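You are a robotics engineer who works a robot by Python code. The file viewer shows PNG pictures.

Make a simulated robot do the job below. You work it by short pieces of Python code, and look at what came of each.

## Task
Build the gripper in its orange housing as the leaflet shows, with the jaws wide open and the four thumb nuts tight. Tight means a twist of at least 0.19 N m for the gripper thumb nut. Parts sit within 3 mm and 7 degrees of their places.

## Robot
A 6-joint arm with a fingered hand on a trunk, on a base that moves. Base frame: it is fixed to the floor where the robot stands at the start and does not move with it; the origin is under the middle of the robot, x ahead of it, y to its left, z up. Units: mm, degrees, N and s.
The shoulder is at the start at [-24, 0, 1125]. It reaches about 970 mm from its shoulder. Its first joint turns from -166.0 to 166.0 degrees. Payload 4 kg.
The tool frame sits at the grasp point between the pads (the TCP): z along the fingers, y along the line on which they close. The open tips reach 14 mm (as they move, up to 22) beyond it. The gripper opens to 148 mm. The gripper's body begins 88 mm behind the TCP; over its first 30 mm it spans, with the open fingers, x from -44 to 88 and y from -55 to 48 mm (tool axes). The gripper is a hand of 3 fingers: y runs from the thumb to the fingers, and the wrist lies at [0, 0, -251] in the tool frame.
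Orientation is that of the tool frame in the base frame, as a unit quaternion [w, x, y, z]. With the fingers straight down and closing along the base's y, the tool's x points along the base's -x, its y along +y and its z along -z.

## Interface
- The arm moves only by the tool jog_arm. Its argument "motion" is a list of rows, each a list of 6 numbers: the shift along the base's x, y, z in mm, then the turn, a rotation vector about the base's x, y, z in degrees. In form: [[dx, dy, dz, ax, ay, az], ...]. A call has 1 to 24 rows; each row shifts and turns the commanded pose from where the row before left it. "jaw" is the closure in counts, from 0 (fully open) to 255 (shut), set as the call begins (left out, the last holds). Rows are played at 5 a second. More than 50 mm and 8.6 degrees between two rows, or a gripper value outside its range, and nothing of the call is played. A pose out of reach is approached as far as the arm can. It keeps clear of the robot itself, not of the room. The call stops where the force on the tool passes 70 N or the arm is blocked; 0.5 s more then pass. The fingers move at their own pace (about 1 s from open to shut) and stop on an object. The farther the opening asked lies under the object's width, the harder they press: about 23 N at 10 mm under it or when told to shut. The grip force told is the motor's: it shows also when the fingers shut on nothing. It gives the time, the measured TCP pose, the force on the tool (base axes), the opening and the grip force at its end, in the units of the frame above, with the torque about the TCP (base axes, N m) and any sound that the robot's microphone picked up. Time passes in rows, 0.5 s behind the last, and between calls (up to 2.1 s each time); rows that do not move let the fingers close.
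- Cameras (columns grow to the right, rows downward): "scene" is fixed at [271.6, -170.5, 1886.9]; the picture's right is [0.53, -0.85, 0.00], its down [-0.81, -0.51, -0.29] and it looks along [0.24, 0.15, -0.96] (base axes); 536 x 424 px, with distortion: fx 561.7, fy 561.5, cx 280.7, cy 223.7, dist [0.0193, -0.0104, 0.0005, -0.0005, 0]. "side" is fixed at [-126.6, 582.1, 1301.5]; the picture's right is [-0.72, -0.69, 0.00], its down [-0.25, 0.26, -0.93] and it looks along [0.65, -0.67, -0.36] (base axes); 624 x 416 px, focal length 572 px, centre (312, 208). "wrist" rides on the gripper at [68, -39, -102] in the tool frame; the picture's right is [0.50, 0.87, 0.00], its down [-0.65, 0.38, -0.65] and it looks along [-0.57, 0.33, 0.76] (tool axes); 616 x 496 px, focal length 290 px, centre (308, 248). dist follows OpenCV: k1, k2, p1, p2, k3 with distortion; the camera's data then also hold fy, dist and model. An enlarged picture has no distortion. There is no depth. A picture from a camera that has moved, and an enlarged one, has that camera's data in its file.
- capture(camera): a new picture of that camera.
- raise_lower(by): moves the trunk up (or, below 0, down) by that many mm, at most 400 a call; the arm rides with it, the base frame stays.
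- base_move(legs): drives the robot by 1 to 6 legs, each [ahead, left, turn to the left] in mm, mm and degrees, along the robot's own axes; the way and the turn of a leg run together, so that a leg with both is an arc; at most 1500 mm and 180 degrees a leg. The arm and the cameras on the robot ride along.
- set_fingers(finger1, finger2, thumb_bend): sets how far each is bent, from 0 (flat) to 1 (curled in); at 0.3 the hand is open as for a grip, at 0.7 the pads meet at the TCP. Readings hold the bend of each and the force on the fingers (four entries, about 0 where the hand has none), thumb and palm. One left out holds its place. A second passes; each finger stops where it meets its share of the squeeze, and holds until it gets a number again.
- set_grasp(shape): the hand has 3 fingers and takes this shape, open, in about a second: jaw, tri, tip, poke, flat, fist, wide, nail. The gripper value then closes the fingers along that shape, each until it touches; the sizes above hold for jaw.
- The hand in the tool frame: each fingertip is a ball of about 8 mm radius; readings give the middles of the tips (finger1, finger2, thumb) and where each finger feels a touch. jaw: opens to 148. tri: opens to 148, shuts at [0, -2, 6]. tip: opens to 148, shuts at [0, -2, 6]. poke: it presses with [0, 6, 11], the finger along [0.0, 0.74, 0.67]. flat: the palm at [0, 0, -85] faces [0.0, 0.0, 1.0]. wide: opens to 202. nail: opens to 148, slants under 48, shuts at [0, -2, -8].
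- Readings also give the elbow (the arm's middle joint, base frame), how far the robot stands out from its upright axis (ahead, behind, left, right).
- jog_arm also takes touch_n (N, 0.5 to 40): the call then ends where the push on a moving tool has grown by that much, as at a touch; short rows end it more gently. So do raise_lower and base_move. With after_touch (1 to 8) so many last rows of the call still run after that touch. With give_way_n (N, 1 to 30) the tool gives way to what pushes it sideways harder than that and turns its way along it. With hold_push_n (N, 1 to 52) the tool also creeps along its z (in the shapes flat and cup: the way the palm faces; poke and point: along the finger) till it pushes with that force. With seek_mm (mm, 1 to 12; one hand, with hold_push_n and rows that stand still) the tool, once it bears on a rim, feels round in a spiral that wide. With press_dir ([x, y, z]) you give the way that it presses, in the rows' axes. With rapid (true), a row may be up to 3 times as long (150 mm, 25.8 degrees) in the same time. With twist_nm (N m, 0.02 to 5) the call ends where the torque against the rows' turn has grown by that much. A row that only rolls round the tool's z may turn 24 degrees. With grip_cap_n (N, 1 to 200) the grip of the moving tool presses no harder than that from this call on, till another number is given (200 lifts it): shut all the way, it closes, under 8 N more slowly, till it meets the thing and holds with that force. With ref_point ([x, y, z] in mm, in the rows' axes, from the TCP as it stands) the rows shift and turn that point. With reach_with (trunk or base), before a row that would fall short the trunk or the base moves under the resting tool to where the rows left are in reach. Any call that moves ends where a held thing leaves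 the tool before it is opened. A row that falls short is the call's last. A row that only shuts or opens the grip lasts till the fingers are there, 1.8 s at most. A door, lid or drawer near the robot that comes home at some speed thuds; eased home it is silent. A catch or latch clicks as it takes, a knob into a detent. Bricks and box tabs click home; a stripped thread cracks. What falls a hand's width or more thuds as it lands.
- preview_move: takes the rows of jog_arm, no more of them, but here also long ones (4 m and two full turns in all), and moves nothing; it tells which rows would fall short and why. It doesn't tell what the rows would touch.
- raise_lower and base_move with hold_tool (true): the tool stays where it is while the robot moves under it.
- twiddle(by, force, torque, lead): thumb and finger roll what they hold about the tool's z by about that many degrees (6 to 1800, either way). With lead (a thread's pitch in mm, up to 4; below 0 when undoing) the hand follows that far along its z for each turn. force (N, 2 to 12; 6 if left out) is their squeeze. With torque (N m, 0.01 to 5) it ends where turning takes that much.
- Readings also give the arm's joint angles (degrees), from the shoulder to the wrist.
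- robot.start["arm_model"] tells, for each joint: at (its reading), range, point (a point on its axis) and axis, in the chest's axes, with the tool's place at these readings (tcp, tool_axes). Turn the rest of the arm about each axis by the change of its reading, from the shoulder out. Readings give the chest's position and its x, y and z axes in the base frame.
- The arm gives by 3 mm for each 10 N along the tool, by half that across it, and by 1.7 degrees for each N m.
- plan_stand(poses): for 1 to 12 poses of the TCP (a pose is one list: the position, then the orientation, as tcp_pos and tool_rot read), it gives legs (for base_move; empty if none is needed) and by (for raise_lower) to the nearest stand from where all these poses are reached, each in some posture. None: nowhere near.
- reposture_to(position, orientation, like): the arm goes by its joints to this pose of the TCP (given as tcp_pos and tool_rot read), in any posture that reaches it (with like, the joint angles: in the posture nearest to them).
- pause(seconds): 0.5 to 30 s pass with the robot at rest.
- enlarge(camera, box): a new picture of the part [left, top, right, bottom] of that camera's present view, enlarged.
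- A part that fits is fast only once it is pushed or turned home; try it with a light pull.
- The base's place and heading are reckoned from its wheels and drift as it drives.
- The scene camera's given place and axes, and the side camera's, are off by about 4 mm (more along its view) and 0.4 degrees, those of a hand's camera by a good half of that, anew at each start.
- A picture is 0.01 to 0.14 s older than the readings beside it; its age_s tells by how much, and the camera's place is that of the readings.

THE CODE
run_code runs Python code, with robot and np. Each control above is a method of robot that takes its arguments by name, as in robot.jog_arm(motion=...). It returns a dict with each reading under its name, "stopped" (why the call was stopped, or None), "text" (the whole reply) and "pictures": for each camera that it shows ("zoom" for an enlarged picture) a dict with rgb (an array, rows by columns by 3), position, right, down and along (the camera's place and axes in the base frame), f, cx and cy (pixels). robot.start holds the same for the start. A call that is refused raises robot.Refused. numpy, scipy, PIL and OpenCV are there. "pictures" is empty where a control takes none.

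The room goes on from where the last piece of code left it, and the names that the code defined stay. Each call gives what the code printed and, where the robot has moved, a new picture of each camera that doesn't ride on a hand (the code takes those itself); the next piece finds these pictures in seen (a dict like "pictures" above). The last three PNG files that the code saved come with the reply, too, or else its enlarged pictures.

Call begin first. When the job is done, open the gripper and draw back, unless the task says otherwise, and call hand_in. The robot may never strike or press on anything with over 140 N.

Request:
begin()

```text
The code runs in /workdir/runs/start0.
time: 0.0
tcp_pos: [302.4, -238.6, 1206.5]
tool_rot: [0.0, 0.0, 1.0, 0.0]
contact_force: [0.0, -0.1, 0.1]
ft_torque: [-0.01, 0.01, -0.03]
opening: 148.1
grip_force: 0.0
shape: jaw
bend: [0.3, 0.3, 0.3]
finger forces: [0.0, 0.0, 0.1, 0.0, 0.0, 0.0]
fingertips: [[71.3, 40.7, 6.5], [-71.3, 40.9, 6.5], [-0.2, -81.9, 6.4]]
joint angles: [40.4, -2.8, 0.0, 99.5, 5.1, 77.4, -131.3]
elbow: [40.2, -12.3, 1495.2]
trunk travel left (down, up): [-275.0, 42.0]
robot x, y, heading: [-1.2, -0.4, -0.2]
stands out: [385.0, 278.0, 356.0, 329.0]
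chest position: [-53.6, -0.3, 1129.4]
chest axes: [[0.9912, 0.0, -0.1322], [0.0, 1.0, 0.0], [0.1322, 0.0, 0.9912]]
at 0 s; pictures: scene, side
```

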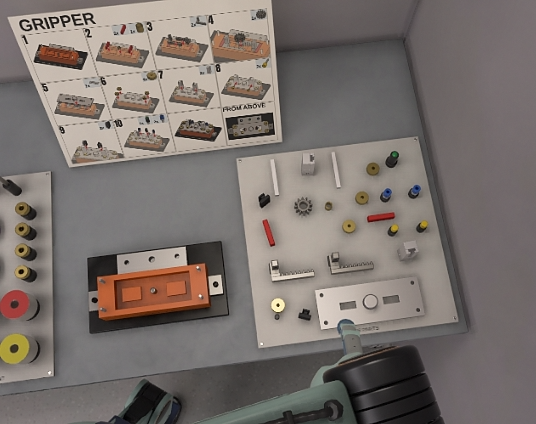

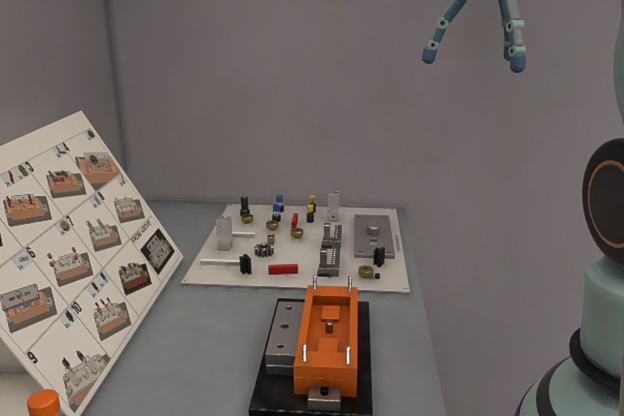

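```python
from PIL import Image
import cv2
def save(p,name):
    Image.fromarray(p['rgb'] if isinstance(p,dict) else p).save(name)
print(robot.start.keys())
print(robot.start['arm_model'])
for i,b in enumerate([[10,0,150,100],[140,0,290,100],[30,80,170,175]]):
    r=robot.enlarge(camera='scene',box=b)
    z=r['pictures']['zoom']; print(z['rgb'].shape, {k:v for k,v in z.items() if k!='rgb'})
    save(z,f'z{i}.png')
```

```text
dict_keys(['stopped', 'text', 'time', 'tcp_pos', 'tool_rot', 'contact_force', 'ft_torque', 'opening', 'grip_force', 'shape', 'bend', 'finger forces', 'fingertips', 'joint angles', 'elbow', 'trunk travel left (down, up)', 'robot x, y, heading', 'stands out', 'chest position', 'chest axes', 'pictures', 'arm_model'])
{'at': [40.42, -2.77, 0.0, 99.55, 5.06, 77.44, -131.28], 'range': [[-164.0, 164.0], [-84.0, 118.0], [0.0, 0.0], [2.0, 147.0], [-164.0, 164.0], [-115.0, 115.0], [-172.0, 172.0]], 'point': [[30.0, 0.0, -167.5], [30.0, 0.0, 0.0], [25.9, 3.5, 112.2], [45.1, -12.9, 375.8], [132.1, -87.0, 400.5], [309.8, -238.3, 372.8], [319.1, -238.3, 303.4]], 'axis': [[0.0, 0.0, -1.0], [0.6484, 0.7613, 0.0], [0.0, 0.0, 0.0], [0.6484, 0.7613, 0.0], [0.756, -0.6438, -0.118], [0.6538, 0.7516, 0.0876], [0.1329, -0.0001, -0.9911]], 'slides': [False, False, False, False, False, False, False], 'tcp': [343.1, -238.3, 124.3], 'tool_axes': [[-0.9911, -0.0002, -0.1329], [-0.0001, 1.0, -0.0001], [0.1329, -0.0001, -0.9911]]}
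(421, 536, 3) {'position': array([ 271.6, -170.5, 1886.9]), 'right': array([ 0.5314, -0.8472,  0.    ]), 'down': array([-0.8117, -0.5091, -0.2863]), 'along': array([ 0.2425,  0.1521, -0.9582]), 'f': 2163.7, 'cx': 1037.3, 'cy': 862.2, 'age_s': 0.102}
(421, 536, 3) {'position': array([ 271.6, -170.5, 1886.9]), 'right': array([ 0.5314, -0.8472,  0.    ]), 'down': array([-0.8117, -0.5091, -0.2863]), 'along': array([ 0.2425,  0.1521, -0.9582]), 'f': 2011.7, 'cx': 502.5, 'cy': 801.6, 'age_s': 0.102}
(421, 536, 3) {'position': array([ 271.6, -170.5, 1886.9]), 'right': array([ 0.5314, -0.8472,  0.    ]), 'down': array([-0.8117, -0.5091, -0.2863]), 'along': array([ 0.2425,  0.1521, -0.9582]), 'f': 2163.7, 'cx': 961.5, 'cy': 580.4, 'age_s': 0.102}
at 0 s; pictures: z0.png, z1.png, z2.png
```

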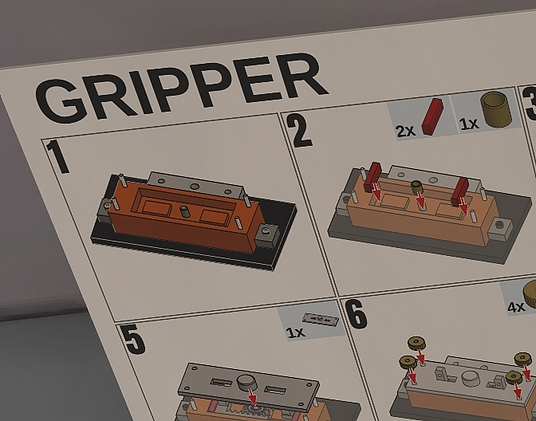

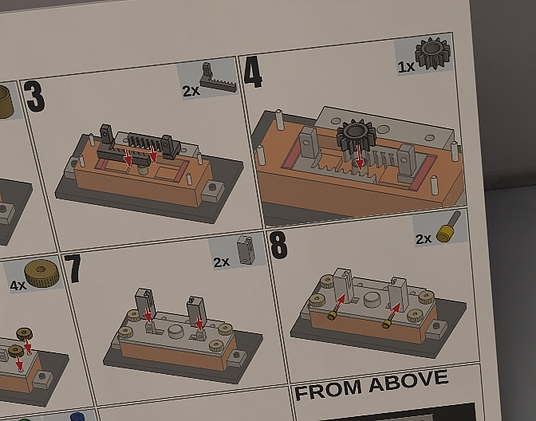

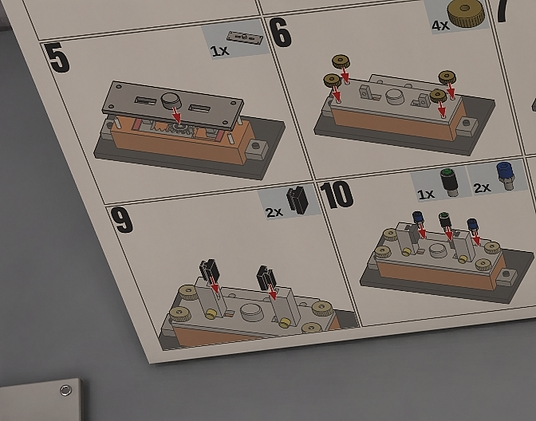

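```python
def zoom(cam,box,name=None):
    r=robot.enlarge(camera=cam,box=box); z=r['pictures']['zoom']
    if name: save(z,name)
    return z
def zc(cam,cx,cy,w=89,name=None):
    h=w*424/536 if cam=='scene' else (w*416/624 if cam=='side' else w*496/616)
    return zoom(cam,[cx-w/2,cy-h/2,cx+w/2,cy+h/2],name)
cs=[(58,52),(122,45),(182,39),(240,33),(77,102),(135,97),(192,90),(247,84),(96,147),(147,138),(200,130),(250,124)]
ims=[]
for c in cs:
    z=zc('scene',c[0],c[1],76); ims.append(cv2.resize(z['rgb'],None,fx=1.5,fy=1.5,interpolation=cv2.INTER_CUBIC))
print([i.shape for i in ims])
h=min(i.shape[0] for i in ims);w=min(i.shape[1] for i in ims)
ims=[i[:h,:w] for i in ims]
for k in range(3):
    save(np.vstack([np.hstack(ims[4*k:4*k+2]),np.hstack(ims[4*k+2:4*k+4])]),f'p{k}.png')
```

```text
[(632, 804, 3), (632, 804, 3), (632, 804, 3), (632, 804, 3), (632, 804, 3), (632, 804, 3), (632, 804, 3), (632, 804, 3), (632, 804, 3), (632, 804, 3), (632, 804, 3), (632, 804, 3)]
at 0 s; pictures: p0.png, p1.png, p2.png
```

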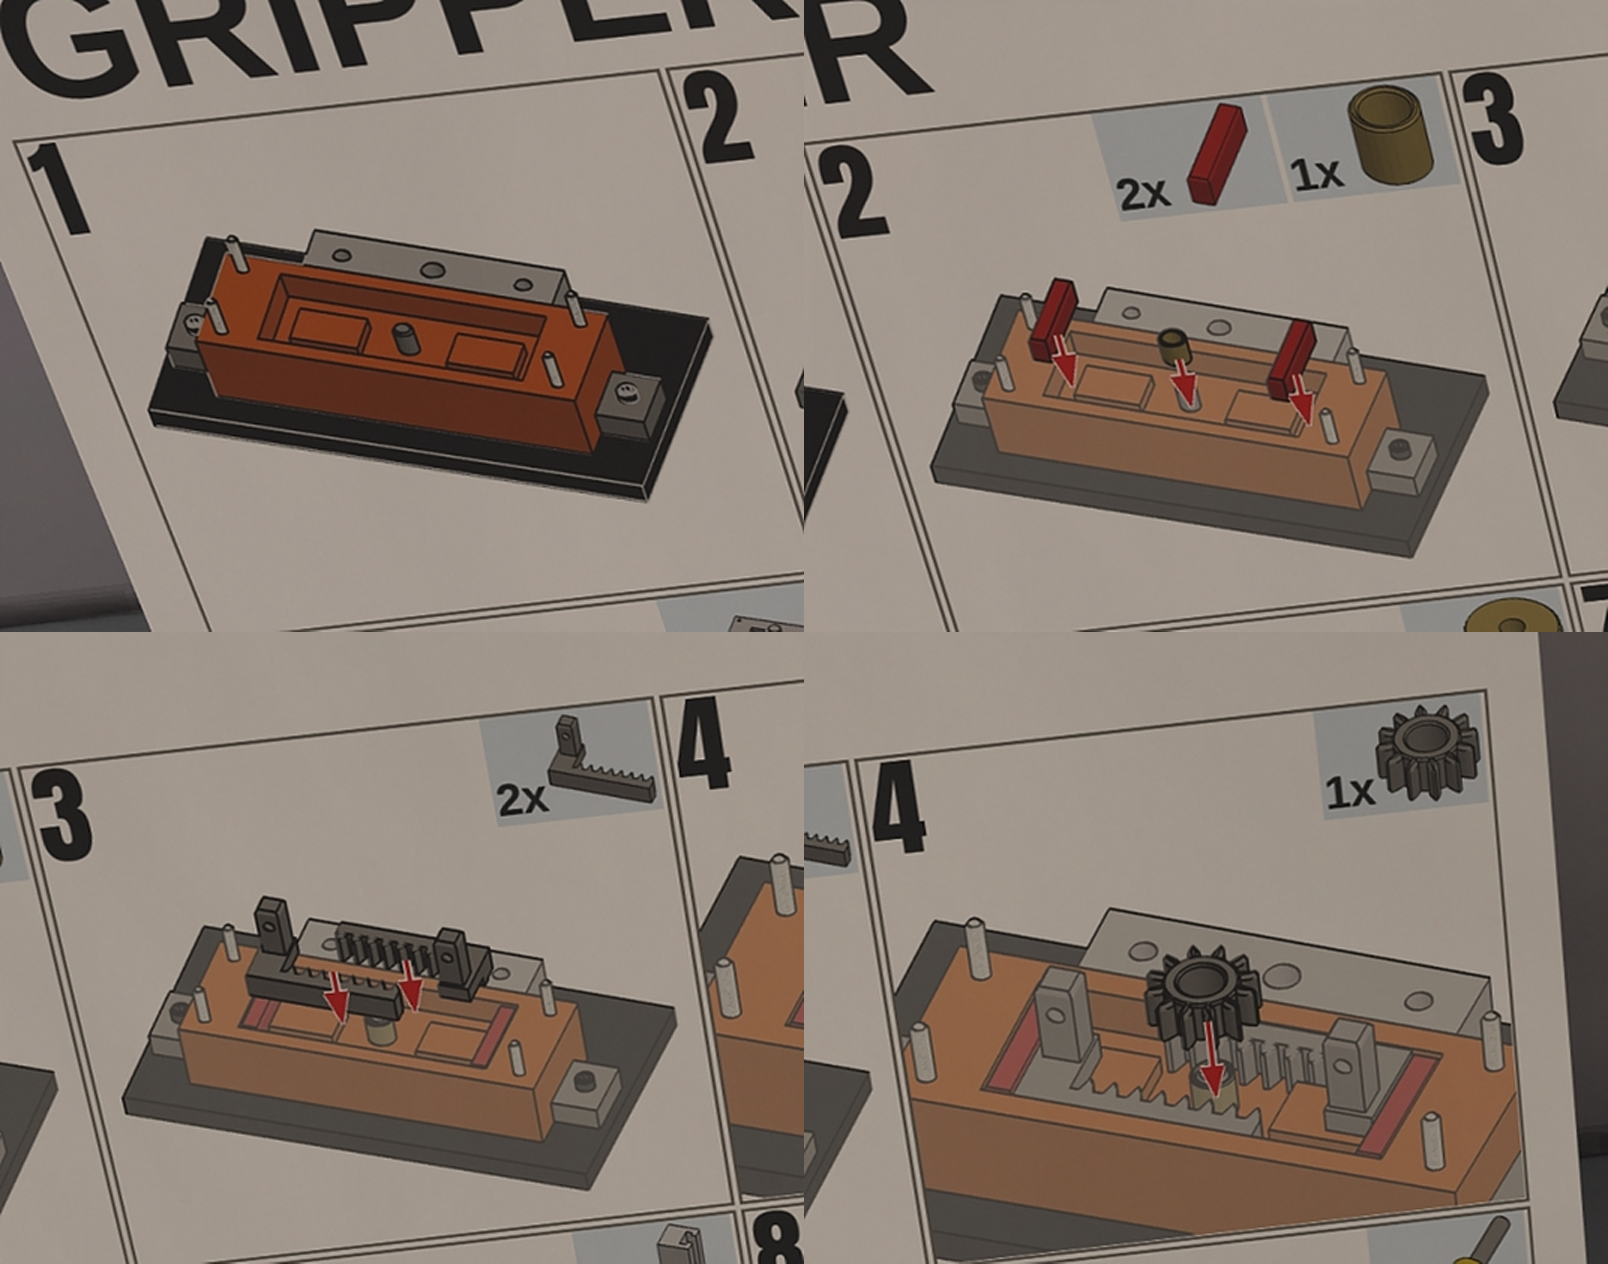

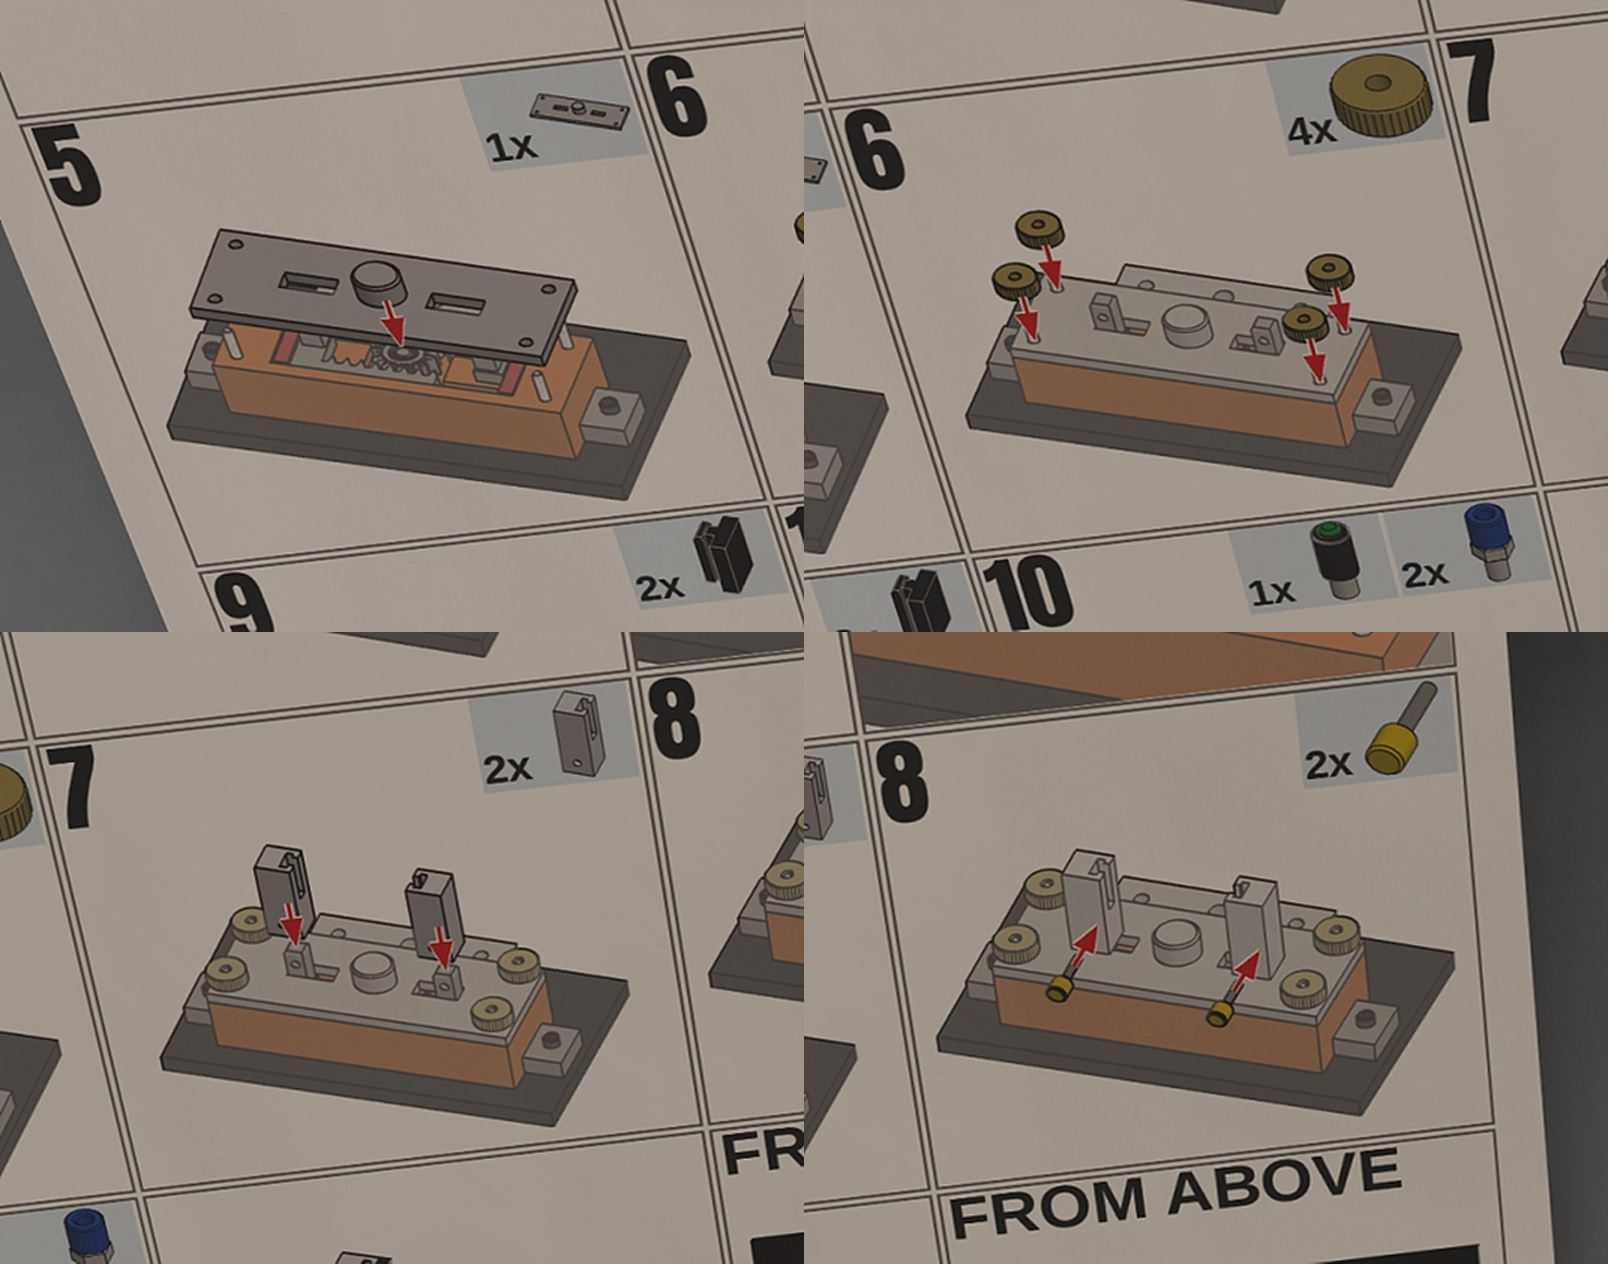

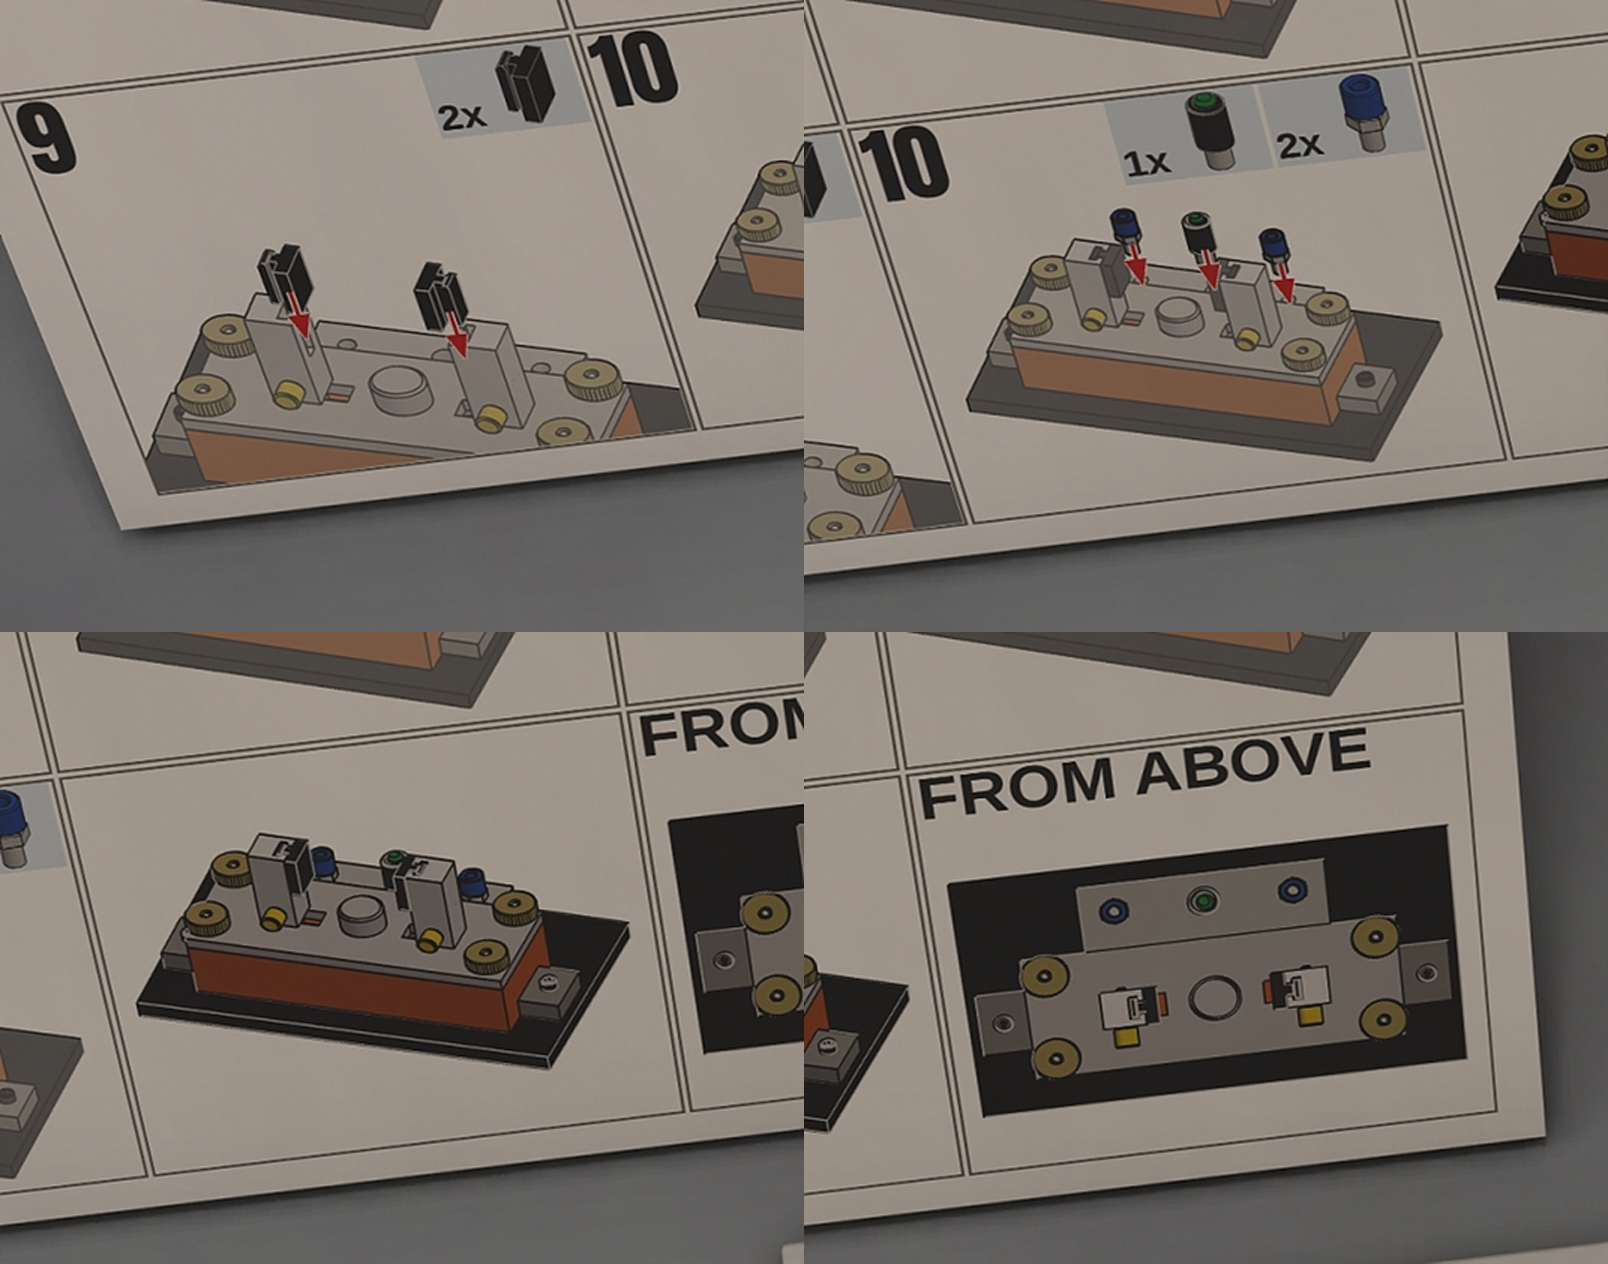

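```python
def grid(ims,nc,name,sc=1.0):
    ims=[(i['rgb'] if isinstance(i,dict) else i) for i in ims]
    if sc!=1: ims=[cv2.resize(i,None,fx=sc,fy=sc,interpolation=cv2.INTER_CUBIC) for i in ims]
    h=max(i.shape[0] for i in ims);w=max(i.shape[1] for i in ims)
    nr=(len(ims)+nc-1)//nc
    o=np.zeros((nr*h,nc*w,3),np.uint8)
    for k,i in enumerate(ims):
        r,c=divmod(k,nc); o[r*h:r*h+i.shape[0],c*w:c*w+i.shape[1]]=i
    save(o,name)
Z0={}
cs=[(285,180),(345,180),(405,180),(285,240),(345,240),(405,240),(285,300),(345,300),(405,300)]
for c in cs: Z0[c]=zc('scene',c[0],c[1],89)
grid([Z0[c] for c in cs],3,'a.png')
cs2=[(125,285),(190,280)]
for c in cs2: Z0[c]=zc('scene',c[0],c[1],89)
grid([Z0[c] for c in cs2],2,'b.png',1.5)
cs3=[(235,225),(300,225),(365,225),(235,265),(300,265),(365,265)]
S0={}
for c in cs3: S0[c]=zc('side',c[0],c[1],104)
grid([S0[c] for c in cs3],3,'c.png')
```

```text
at 0 s; pictures: a.png, b.png, c.png
```

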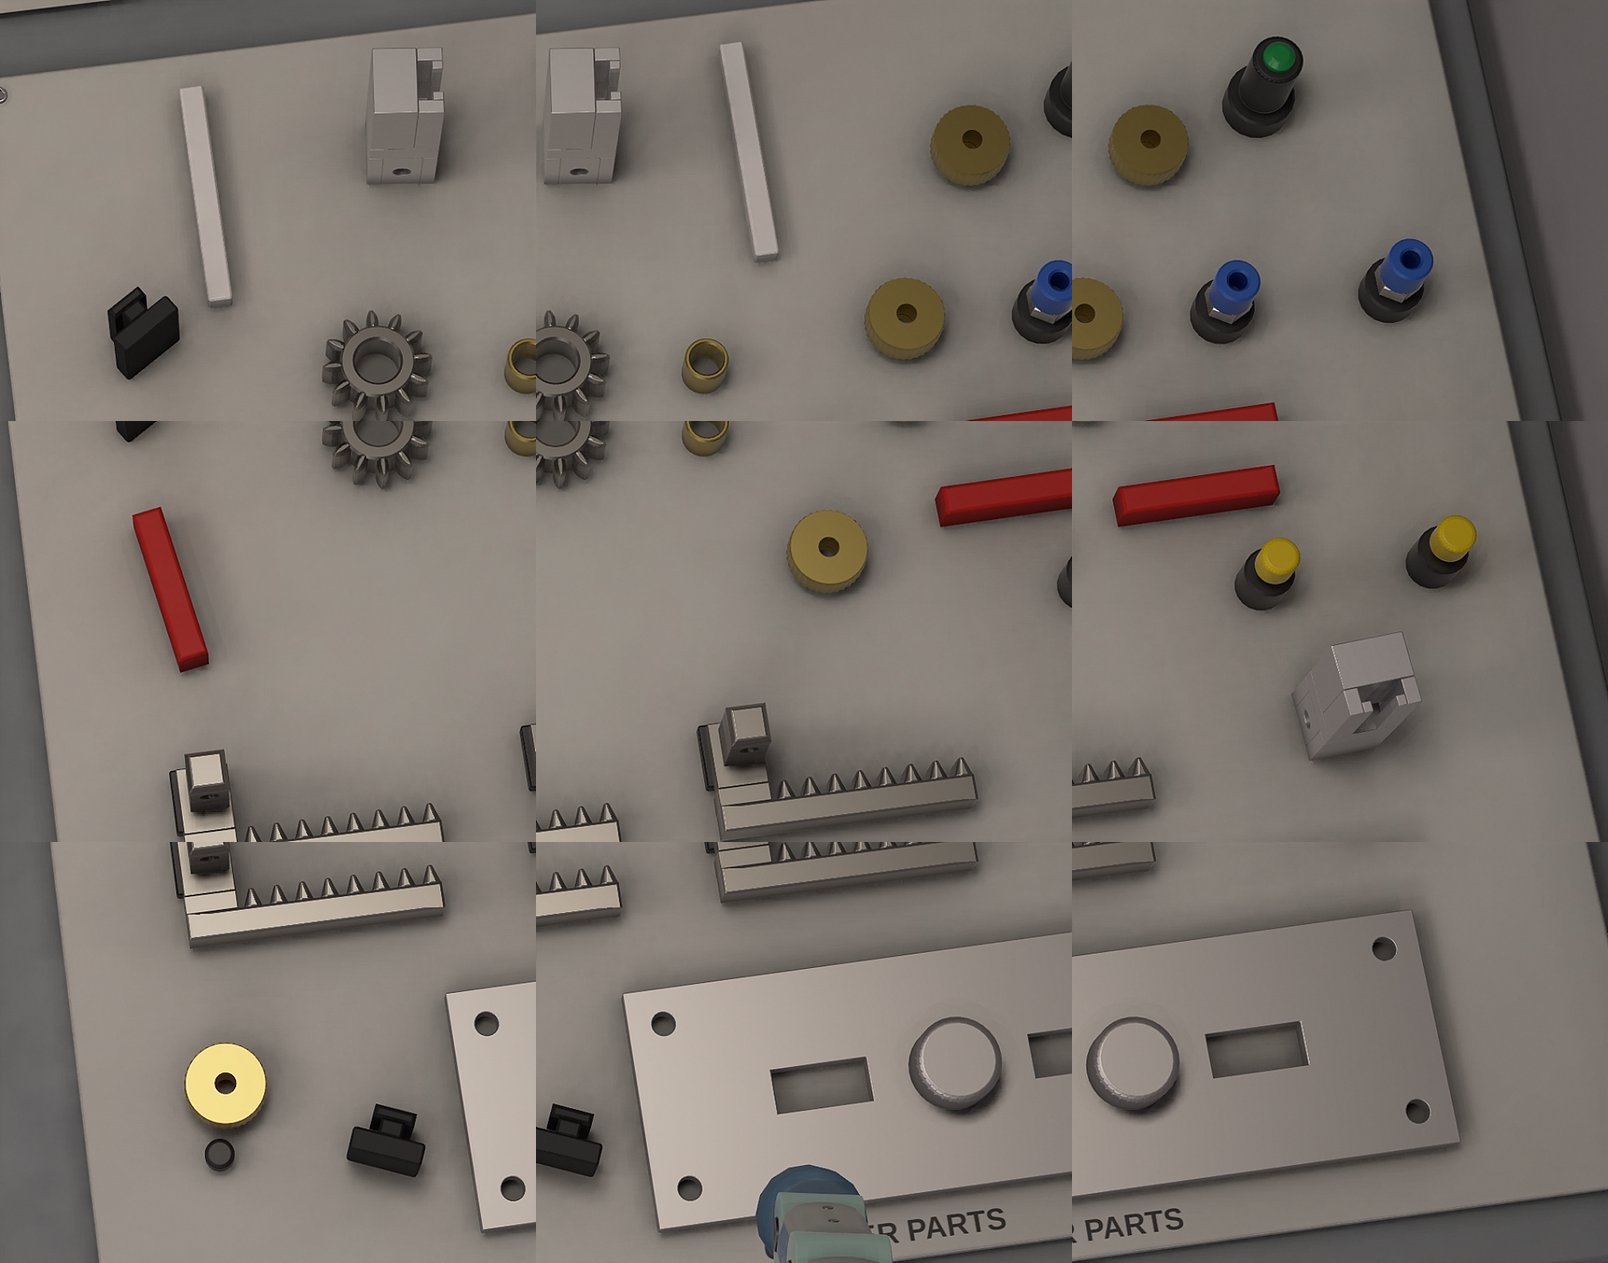

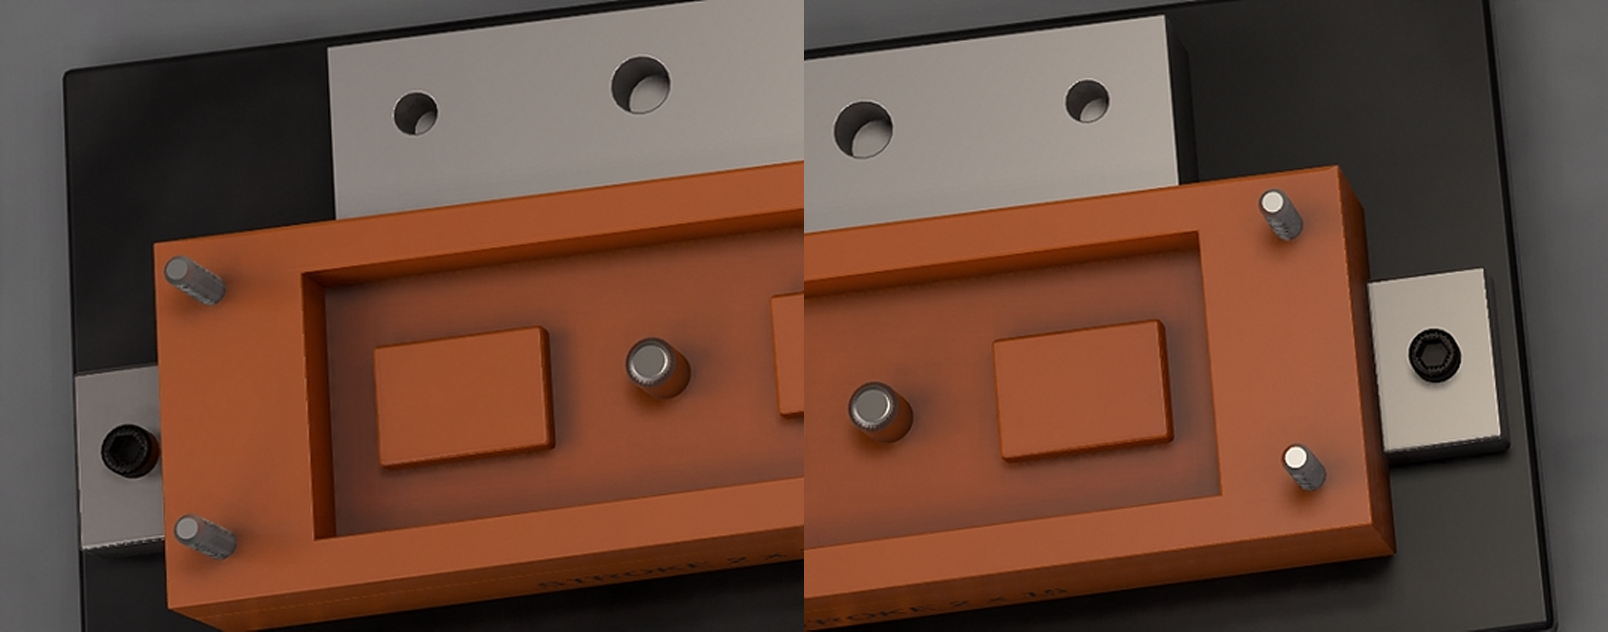

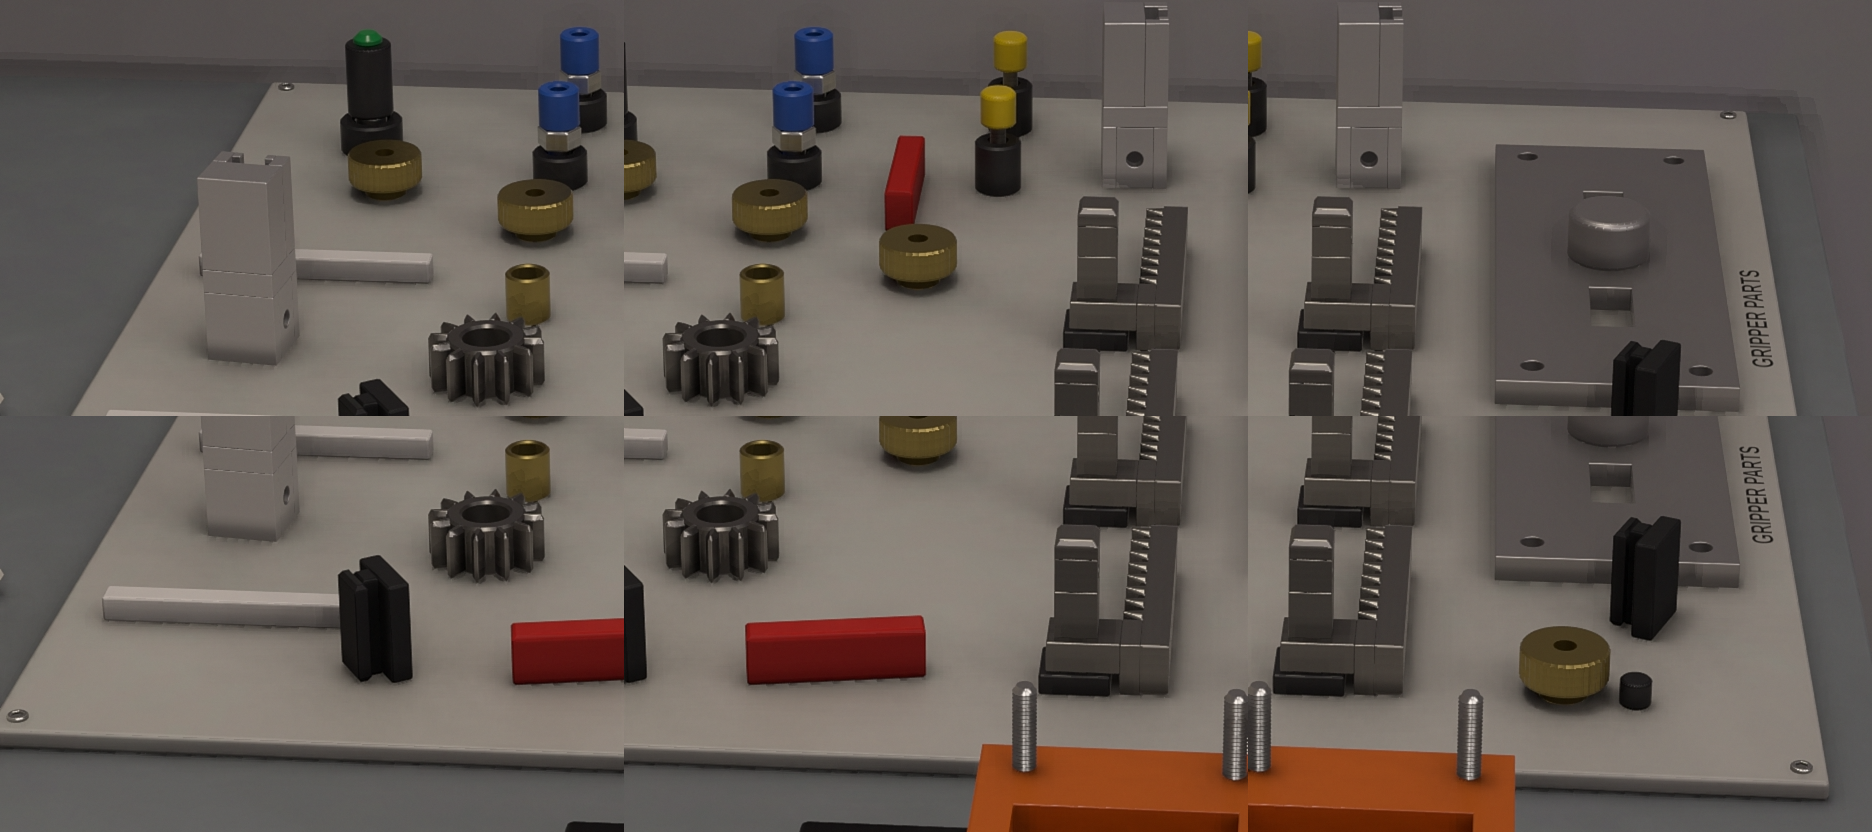

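```python
from scipy.spatial.transform import Rotation as Rot
np.set_printoptions(precision=2,suppress=True,linewidth=160)
def ray(p,u,v):
    if 'dist' in p and p['dist'] is not None:
        K=np.array([[p['f'],0,p['cx']],[0,p.get('fy',p['f']),p['cy']],[0,0,1]])
        x,y=cv2.undistortPoints(np.array([[[u,v]]],float),K,np.array(p['dist'],float))[0,0]
    else:
        x=(u-p['cx'])/p['f']; y=(v-p['cy'])/p['f']
    d=np.array(p['right'])*x+np.array(p['down'])*y+np.array(p['along'])
    return np.array(p['position'],float),d/np.linalg.norm(d)
def onz(p,u,v,z):
    o,d=ray(p,u,v); return o+d*(z-o[2])/d[2]
def tri(*obs):
    A=np.zeros((3,3));b=np.zeros(3);rs=[]
    for p,u,v in obs:
        o,d=ray(p,u,v);M=np.eye(3)-np.outer(d,d);A+=M;b+=M@o;rs.append((o,M))
    X=np.linalg.solve(A,b)
    return X,[round(float(np.linalg.norm(M@(X-o))),2) for o,M in rs]
def proj(p,X):
    d=np.array(X,float)-np.array(p['position']);z=d@np.array(p['along'])
    return np.array([p['cx']+p['f']*(d@np.array(p['right']))/z,p['cy']+p['f']*(d@np.array(p['down']))/z]).T
w=robot.capture(camera='wrist')['pictures']['wrist']; save(w,'w.png'); print({k:v for k,v in w.items() if k!='rgb'})
S0['h1']=zc('side',325,310,104);S0['h2']=zc('side',325,370,104)
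grid([S0['h1'],S0['h2']],2,'c.png')
# stud tops
print(tri((Z0[(190,280)],(1272-804)/1.5,201/1.5),(S0[(300,265)],1024-624,686-416)))
print(tri((Z0[(190,280)],(1296-804)/1.5,457/1.5),(S0[(365,265)],1471-1248,694-416)))
# green led
print(tri((Z0[(405,180)],1277-1072,55),(S0[(235,225)],368,36)))
# nut near
print(tri((Z0[(285,300)],226,1083-842),(S0[(365,265)],1565-1248,645-416)))
print(tri((Z0[(405,300)],1383-1072,948-842),(S0[(365,225)],1527-1248,156)))
print(tri((Z0[(285,180)],0,95),(S0[(235,265)],17,716-416)))
```

```text
{'position': array([ 235.1, -276.8, 1310.4]), 'right': array([-0.5 ,  0.87, -0.  ]), 'down': array([0.65, 0.38, 0.65]), 'along': array([ 0.57,  0.33, -0.76]), 'f': 289.5, 'cx': 308.0, 'cy': 248.0, 'age_s': 0.039}
(array([370.25,  63.05, 923.71]), [0.74, 0.74])
(array([331.6 ,  30.96, 923.48]), [0.44, 0.44])
(array([ 753.46, -124.55,  897.74]), [1.51, 1.51])
(array([395.92, -86.75, 870.12]), [0.15, 0.15])
(array([ 563.6 , -273.57,  862.23]), [0.27, 0.27])
(array([599.11, 129.36, 856.3 ]), [1.34, 1.34])
at 0 s; pictures: w.png, c.png
```

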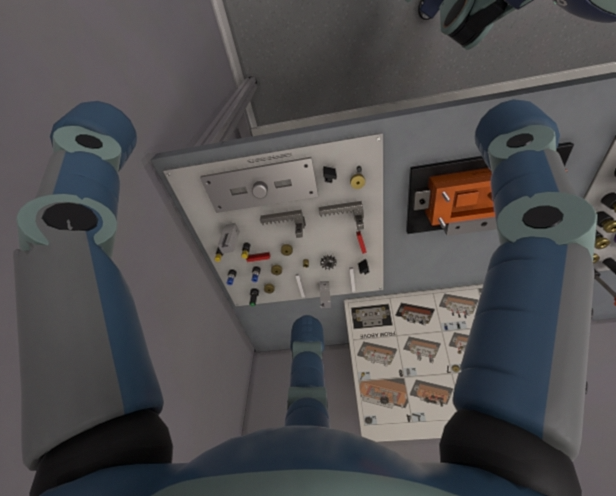

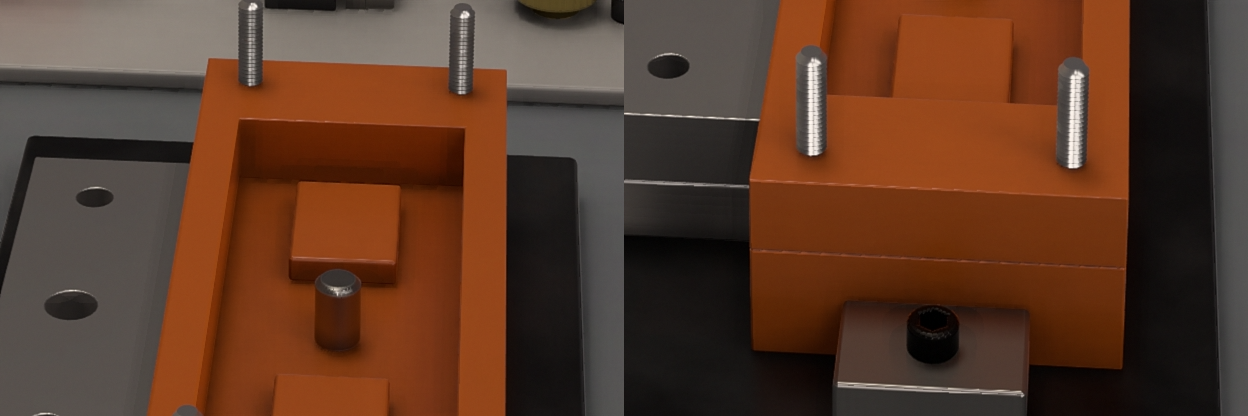

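```python
R0=np.diag([-1.,1,-1])
def Rz(a): return Rot.from_euler('z',a,degrees=True).as_matrix()
def Ry_(yaw): return Rz(yaw)@R0
def q_of(R):
    q=Rot.from_matrix(R).as_quat(); return [q[3],q[0],q[1],q[2]]
def R_of(q): return Rot.from_quat([q[1],q[2],q[3],q[0]]).as_matrix()
for pos in [[297,110,900],[753,-124,885],[690,-230,880],[600,-200,880],[396,-87,865]]:
    r=robot.plan_stand(poses=[pos+q_of(Ry_(10))]); print(pos,r['text'])
r=robot.plan_stand(poses=[p+q_of(Ry_(10)) for p in [[297,110,900],[753,-124,885],[690,-230,880],[600,-200,880],[396,-87,865]]]); print(r['text'])
ims=[]
for sh in ['tip','nail']:
    r=robot.set_grasp(shape=sh); 
    for j in [150,200,230,255]:
        r=robot.jog_arm(motion=[[0]*6]*2,jaw=j); print(sh,j,r['opening'],r['fingertips'],r['bend'],r['grip_force'])
        if j in(200,255):
            ims.append(zc('side',480,55,104)); ims.append(robot.capture(camera='wrist')['pictures']['wrist'])
grid(ims,4,'a.png',0.8)
print(r['text'])
```

```text
[297, 110, 900] legs: []
by: 0.0
[753, -124, 885] legs: [[225.0, -225.0, 0.0]]
by: 0.0
[690, -230, 880] legs: [[150.0, -150.0, 0.0]]
by: 0.0
[600, -200, 880] legs: [[75.0, -75.0, 0.0]]
by: 0.0
[396, -87, 865] legs: []
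by: 0.0
legs: [[150.0, -225.0, 0.0]]
by: 0.0
tip 150 62.1 [[33.1, 18.9, 5.2], [-33.4, 18.9, 4.5], [-0.3, -38.8, 6.5]] [0.54, 0.54, 0.53] 0.2
tip 200 30.9 [[19.3, 12.0, 6.2], [-19.7, 12.2, 5.7], [0.3, -24.5, 5.5]] [0.62, 0.62, 0.61] 0.0
tip 230 15.7 [[13.4, 7.1, 4.9], [-12.2, 7.4, 5.2], [0.4, -15.9, 5.9]] [0.67, 0.67, 0.66] 0.1
tip 255 0.1 [[4.7, 4.1, 5.3], [-4.9, 4.5, 4.9], [0.4, -5.0, 6.0]] [0.71, 0.71, 0.7] 23.0
nail 150 60.4 [[29.2, 17.2, -0.9], [-28.6, 17.2, -0.7], [0.2, -35.6, 1.1]] [0.58, 0.58, 0.49] 0.1
nail 200 31.9 [[20.0, 12.3, -9.1], [-20.2, 12.6, -9.0], [0.7, -24.0, -8.9]] [0.67, 0.67, 0.55] 0.1
nail 230 14.0 [[11.6, 7.4, -9.0], [-11.6, 6.3, -8.9], [0.1, -15.6, -7.1]] [0.72, 0.72, 0.59] 0.1
nail 255 0.0 [[6.7, 4.1, -8.0], [-4.8, 4.4, -8.5], [0.2, -4.9, -8.1]] [0.75, 0.75, 0.83] 23.2
time: 14.5
tcp_pos: [302.4, -238.6, 1206.5]
tool_rot: [0.0, 0.0, 1.0, 0.0]
contact_force: [-0.2, 1.0, 0.2]
mean force: [-0.01, 0.33, 0.13]
ft_torque: [-0.01, 0.0, 0.01]
opening: 0.0
grip_force: 23.2
shape: nail
bend: [0.75, 0.75, 0.83]
finger forces: [0.0, 0.0, 0.0, 0.1, 0.0, 0.0]
fingertips: [[6.7, 4.1, -8.0], [-4.8, 4.4, -8.5], [0.2, -4.9, -8.1]]
joint angles: [40.4, -2.8, 0.0, 99.5, 5.1, 77.4, -131.3]
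elbow: [40.2, -12.3, 1495.2]
joints allow a turn about the tool's z of: [300.0, -40.0]
trunk travel left (down, up): [-275.0, 42.0]
robot x, y, heading: [-1.2, -0.4, -0.2]
stands out: [360.0, 278.0, 356.0, 300.0]
chest position: [-53.6, -0.3, 1129.4]
chest axes: [[0.9912, 0.0, -0.1322], [0.0, 1.0, 0.0], [0.1322, 0.0, 0.9912]]
at 15 s; pictures: scene, side, a.png
```

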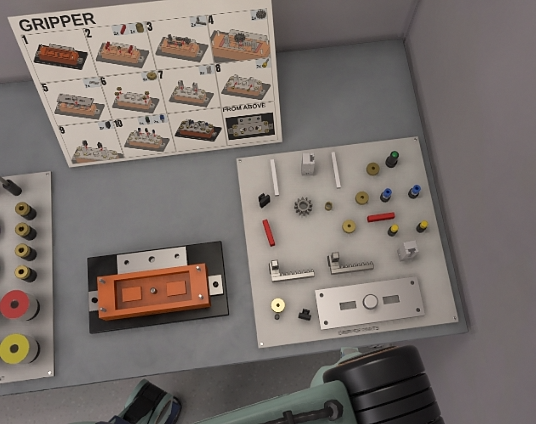

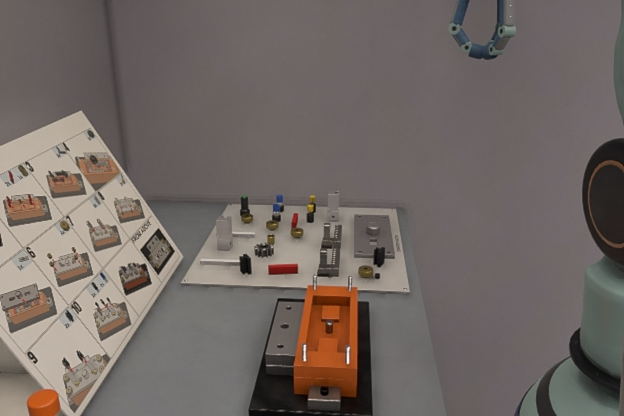

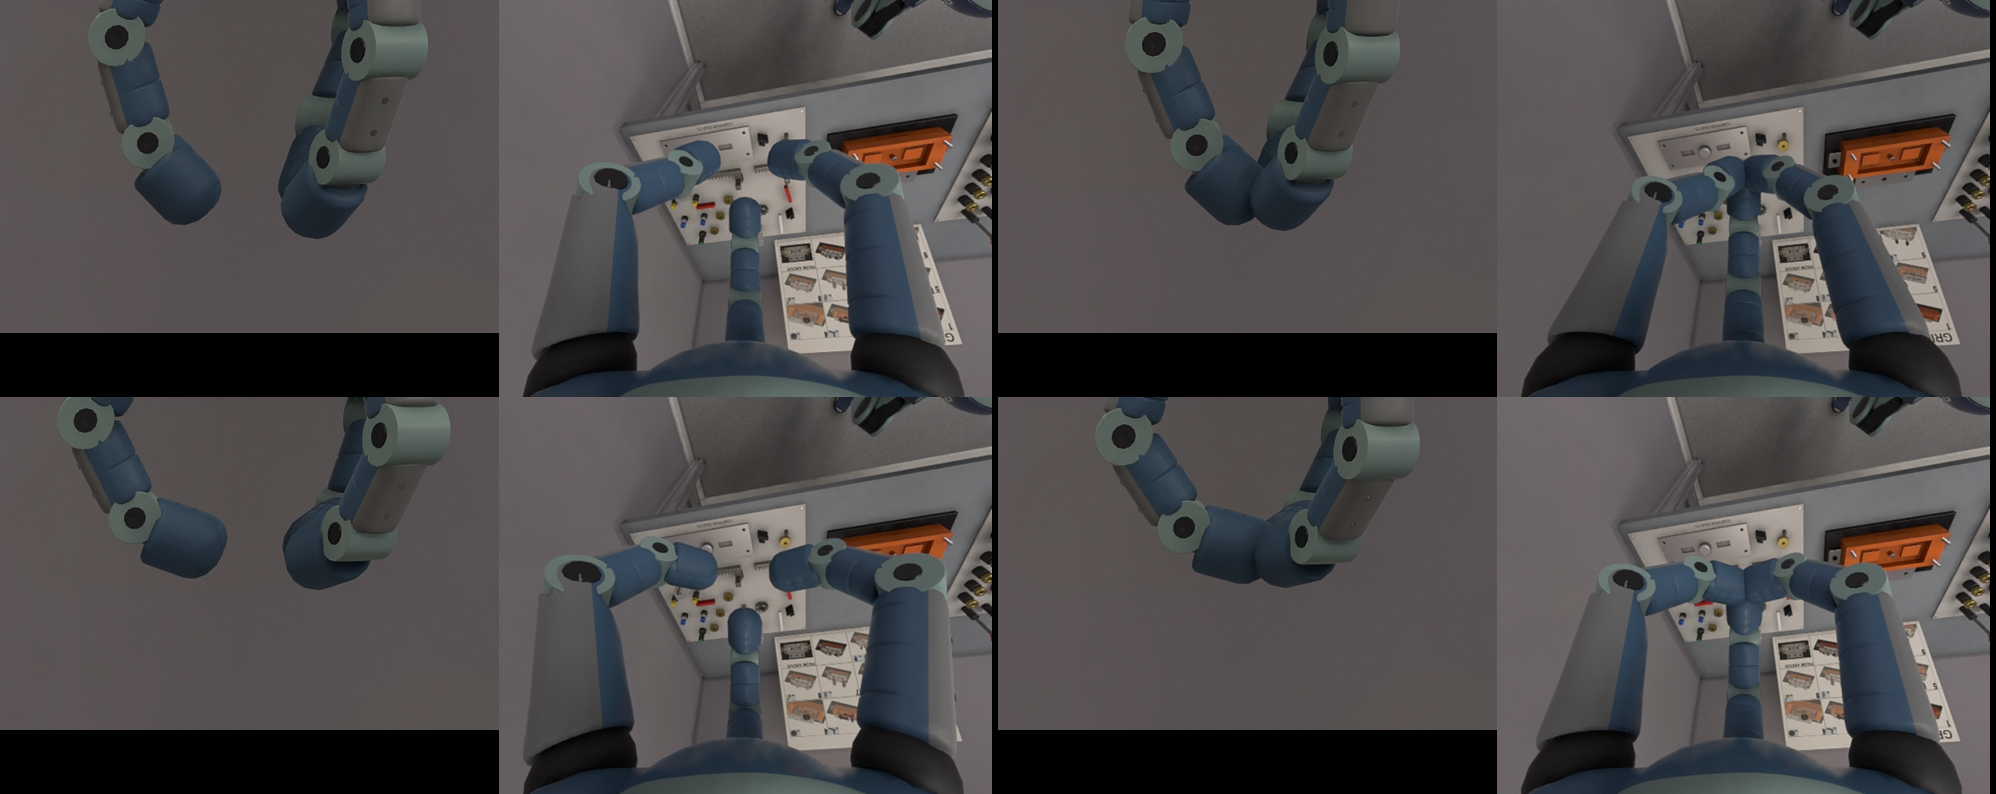

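```python
ims=[]
for sh in ['jaw','tri']:
    r=robot.set_grasp(shape=sh); 
    for j in [150,200,215,230,240]:
        r=robot.jog_arm(motion=[[0]*6]*2,jaw=j); print(sh,j,r['opening'],r['fingertips'],r['bend'],r['grip_force'])
        if j in(200,230):
            ims.append(zc('side',480,40,104)); ims.append(zc('wrist',308,230,220))
grid(ims,4,'a.png',0.8)
```

```text
jaw 150 60.0 [[33.1, 19.5, 5.5], [-31.7, 18.9, 6.0], [-0.3, -37.9, 5.5]] [0.54, 0.54, 0.53] 0.1
jaw 200 33.1 [[19.6, 12.0, 5.8], [-20.1, 11.0, 5.1], [-0.4, -24.2, 6.5]] [0.62, 0.62, 0.61] 0.1
jaw 215 23.8 [[15.8, 9.1, 6.3], [-15.8, 10.6, 4.9], [-0.1, -19.7, 6.1]] [0.64, 0.64, 0.63] 0.0
jaw 230 14.6 [[12.5, 7.9, 5.9], [-12.0, 7.6, 6.6], [-0.4, -14.0, 6.2]] [0.66, 0.67, 0.66] 0.1
jaw 240 9.2 [[9.5, 5.8, 5.1], [-10.3, 5.8, 6.4], [-0.2, -11.9, 5.6]] [0.68, 0.68, 0.67] 0.1
tri 150 60.1 [[33.0, 18.1, 6.7], [-32.6, 19.6, 6.0], [-0.6, -39.2, 5.7]] [0.54, 0.54, 0.54] 0.1
tri 200 30.8 [[15.5, 8.0, 3.7], [-14.0, 7.7, 2.5], [-0.2, -19.5, 4.7]] [0.66, 0.66, 0.62] 0.1
tri 215 23.4 [[15.4, 9.5, 5.9], [-16.7, 9.2, 5.4], [-0.4, -19.7, 5.9]] [0.64, 0.64, 0.64] 0.0
tri 230 15.0 [[12.9, 7.4, 4.9], [-11.7, 7.5, 4.9], [-0.1, -14.9, 4.7]] [0.67, 0.67, 0.66] 0.1
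tri 240 9.1 [[10.7, 5.6, 6.1], [-10.4, 6.4, 6.6], [0.1, -11.7, 5.2]] [0.68, 0.68, 0.67] 0.0
at 31 s; pictures: scene, side, a.png
```

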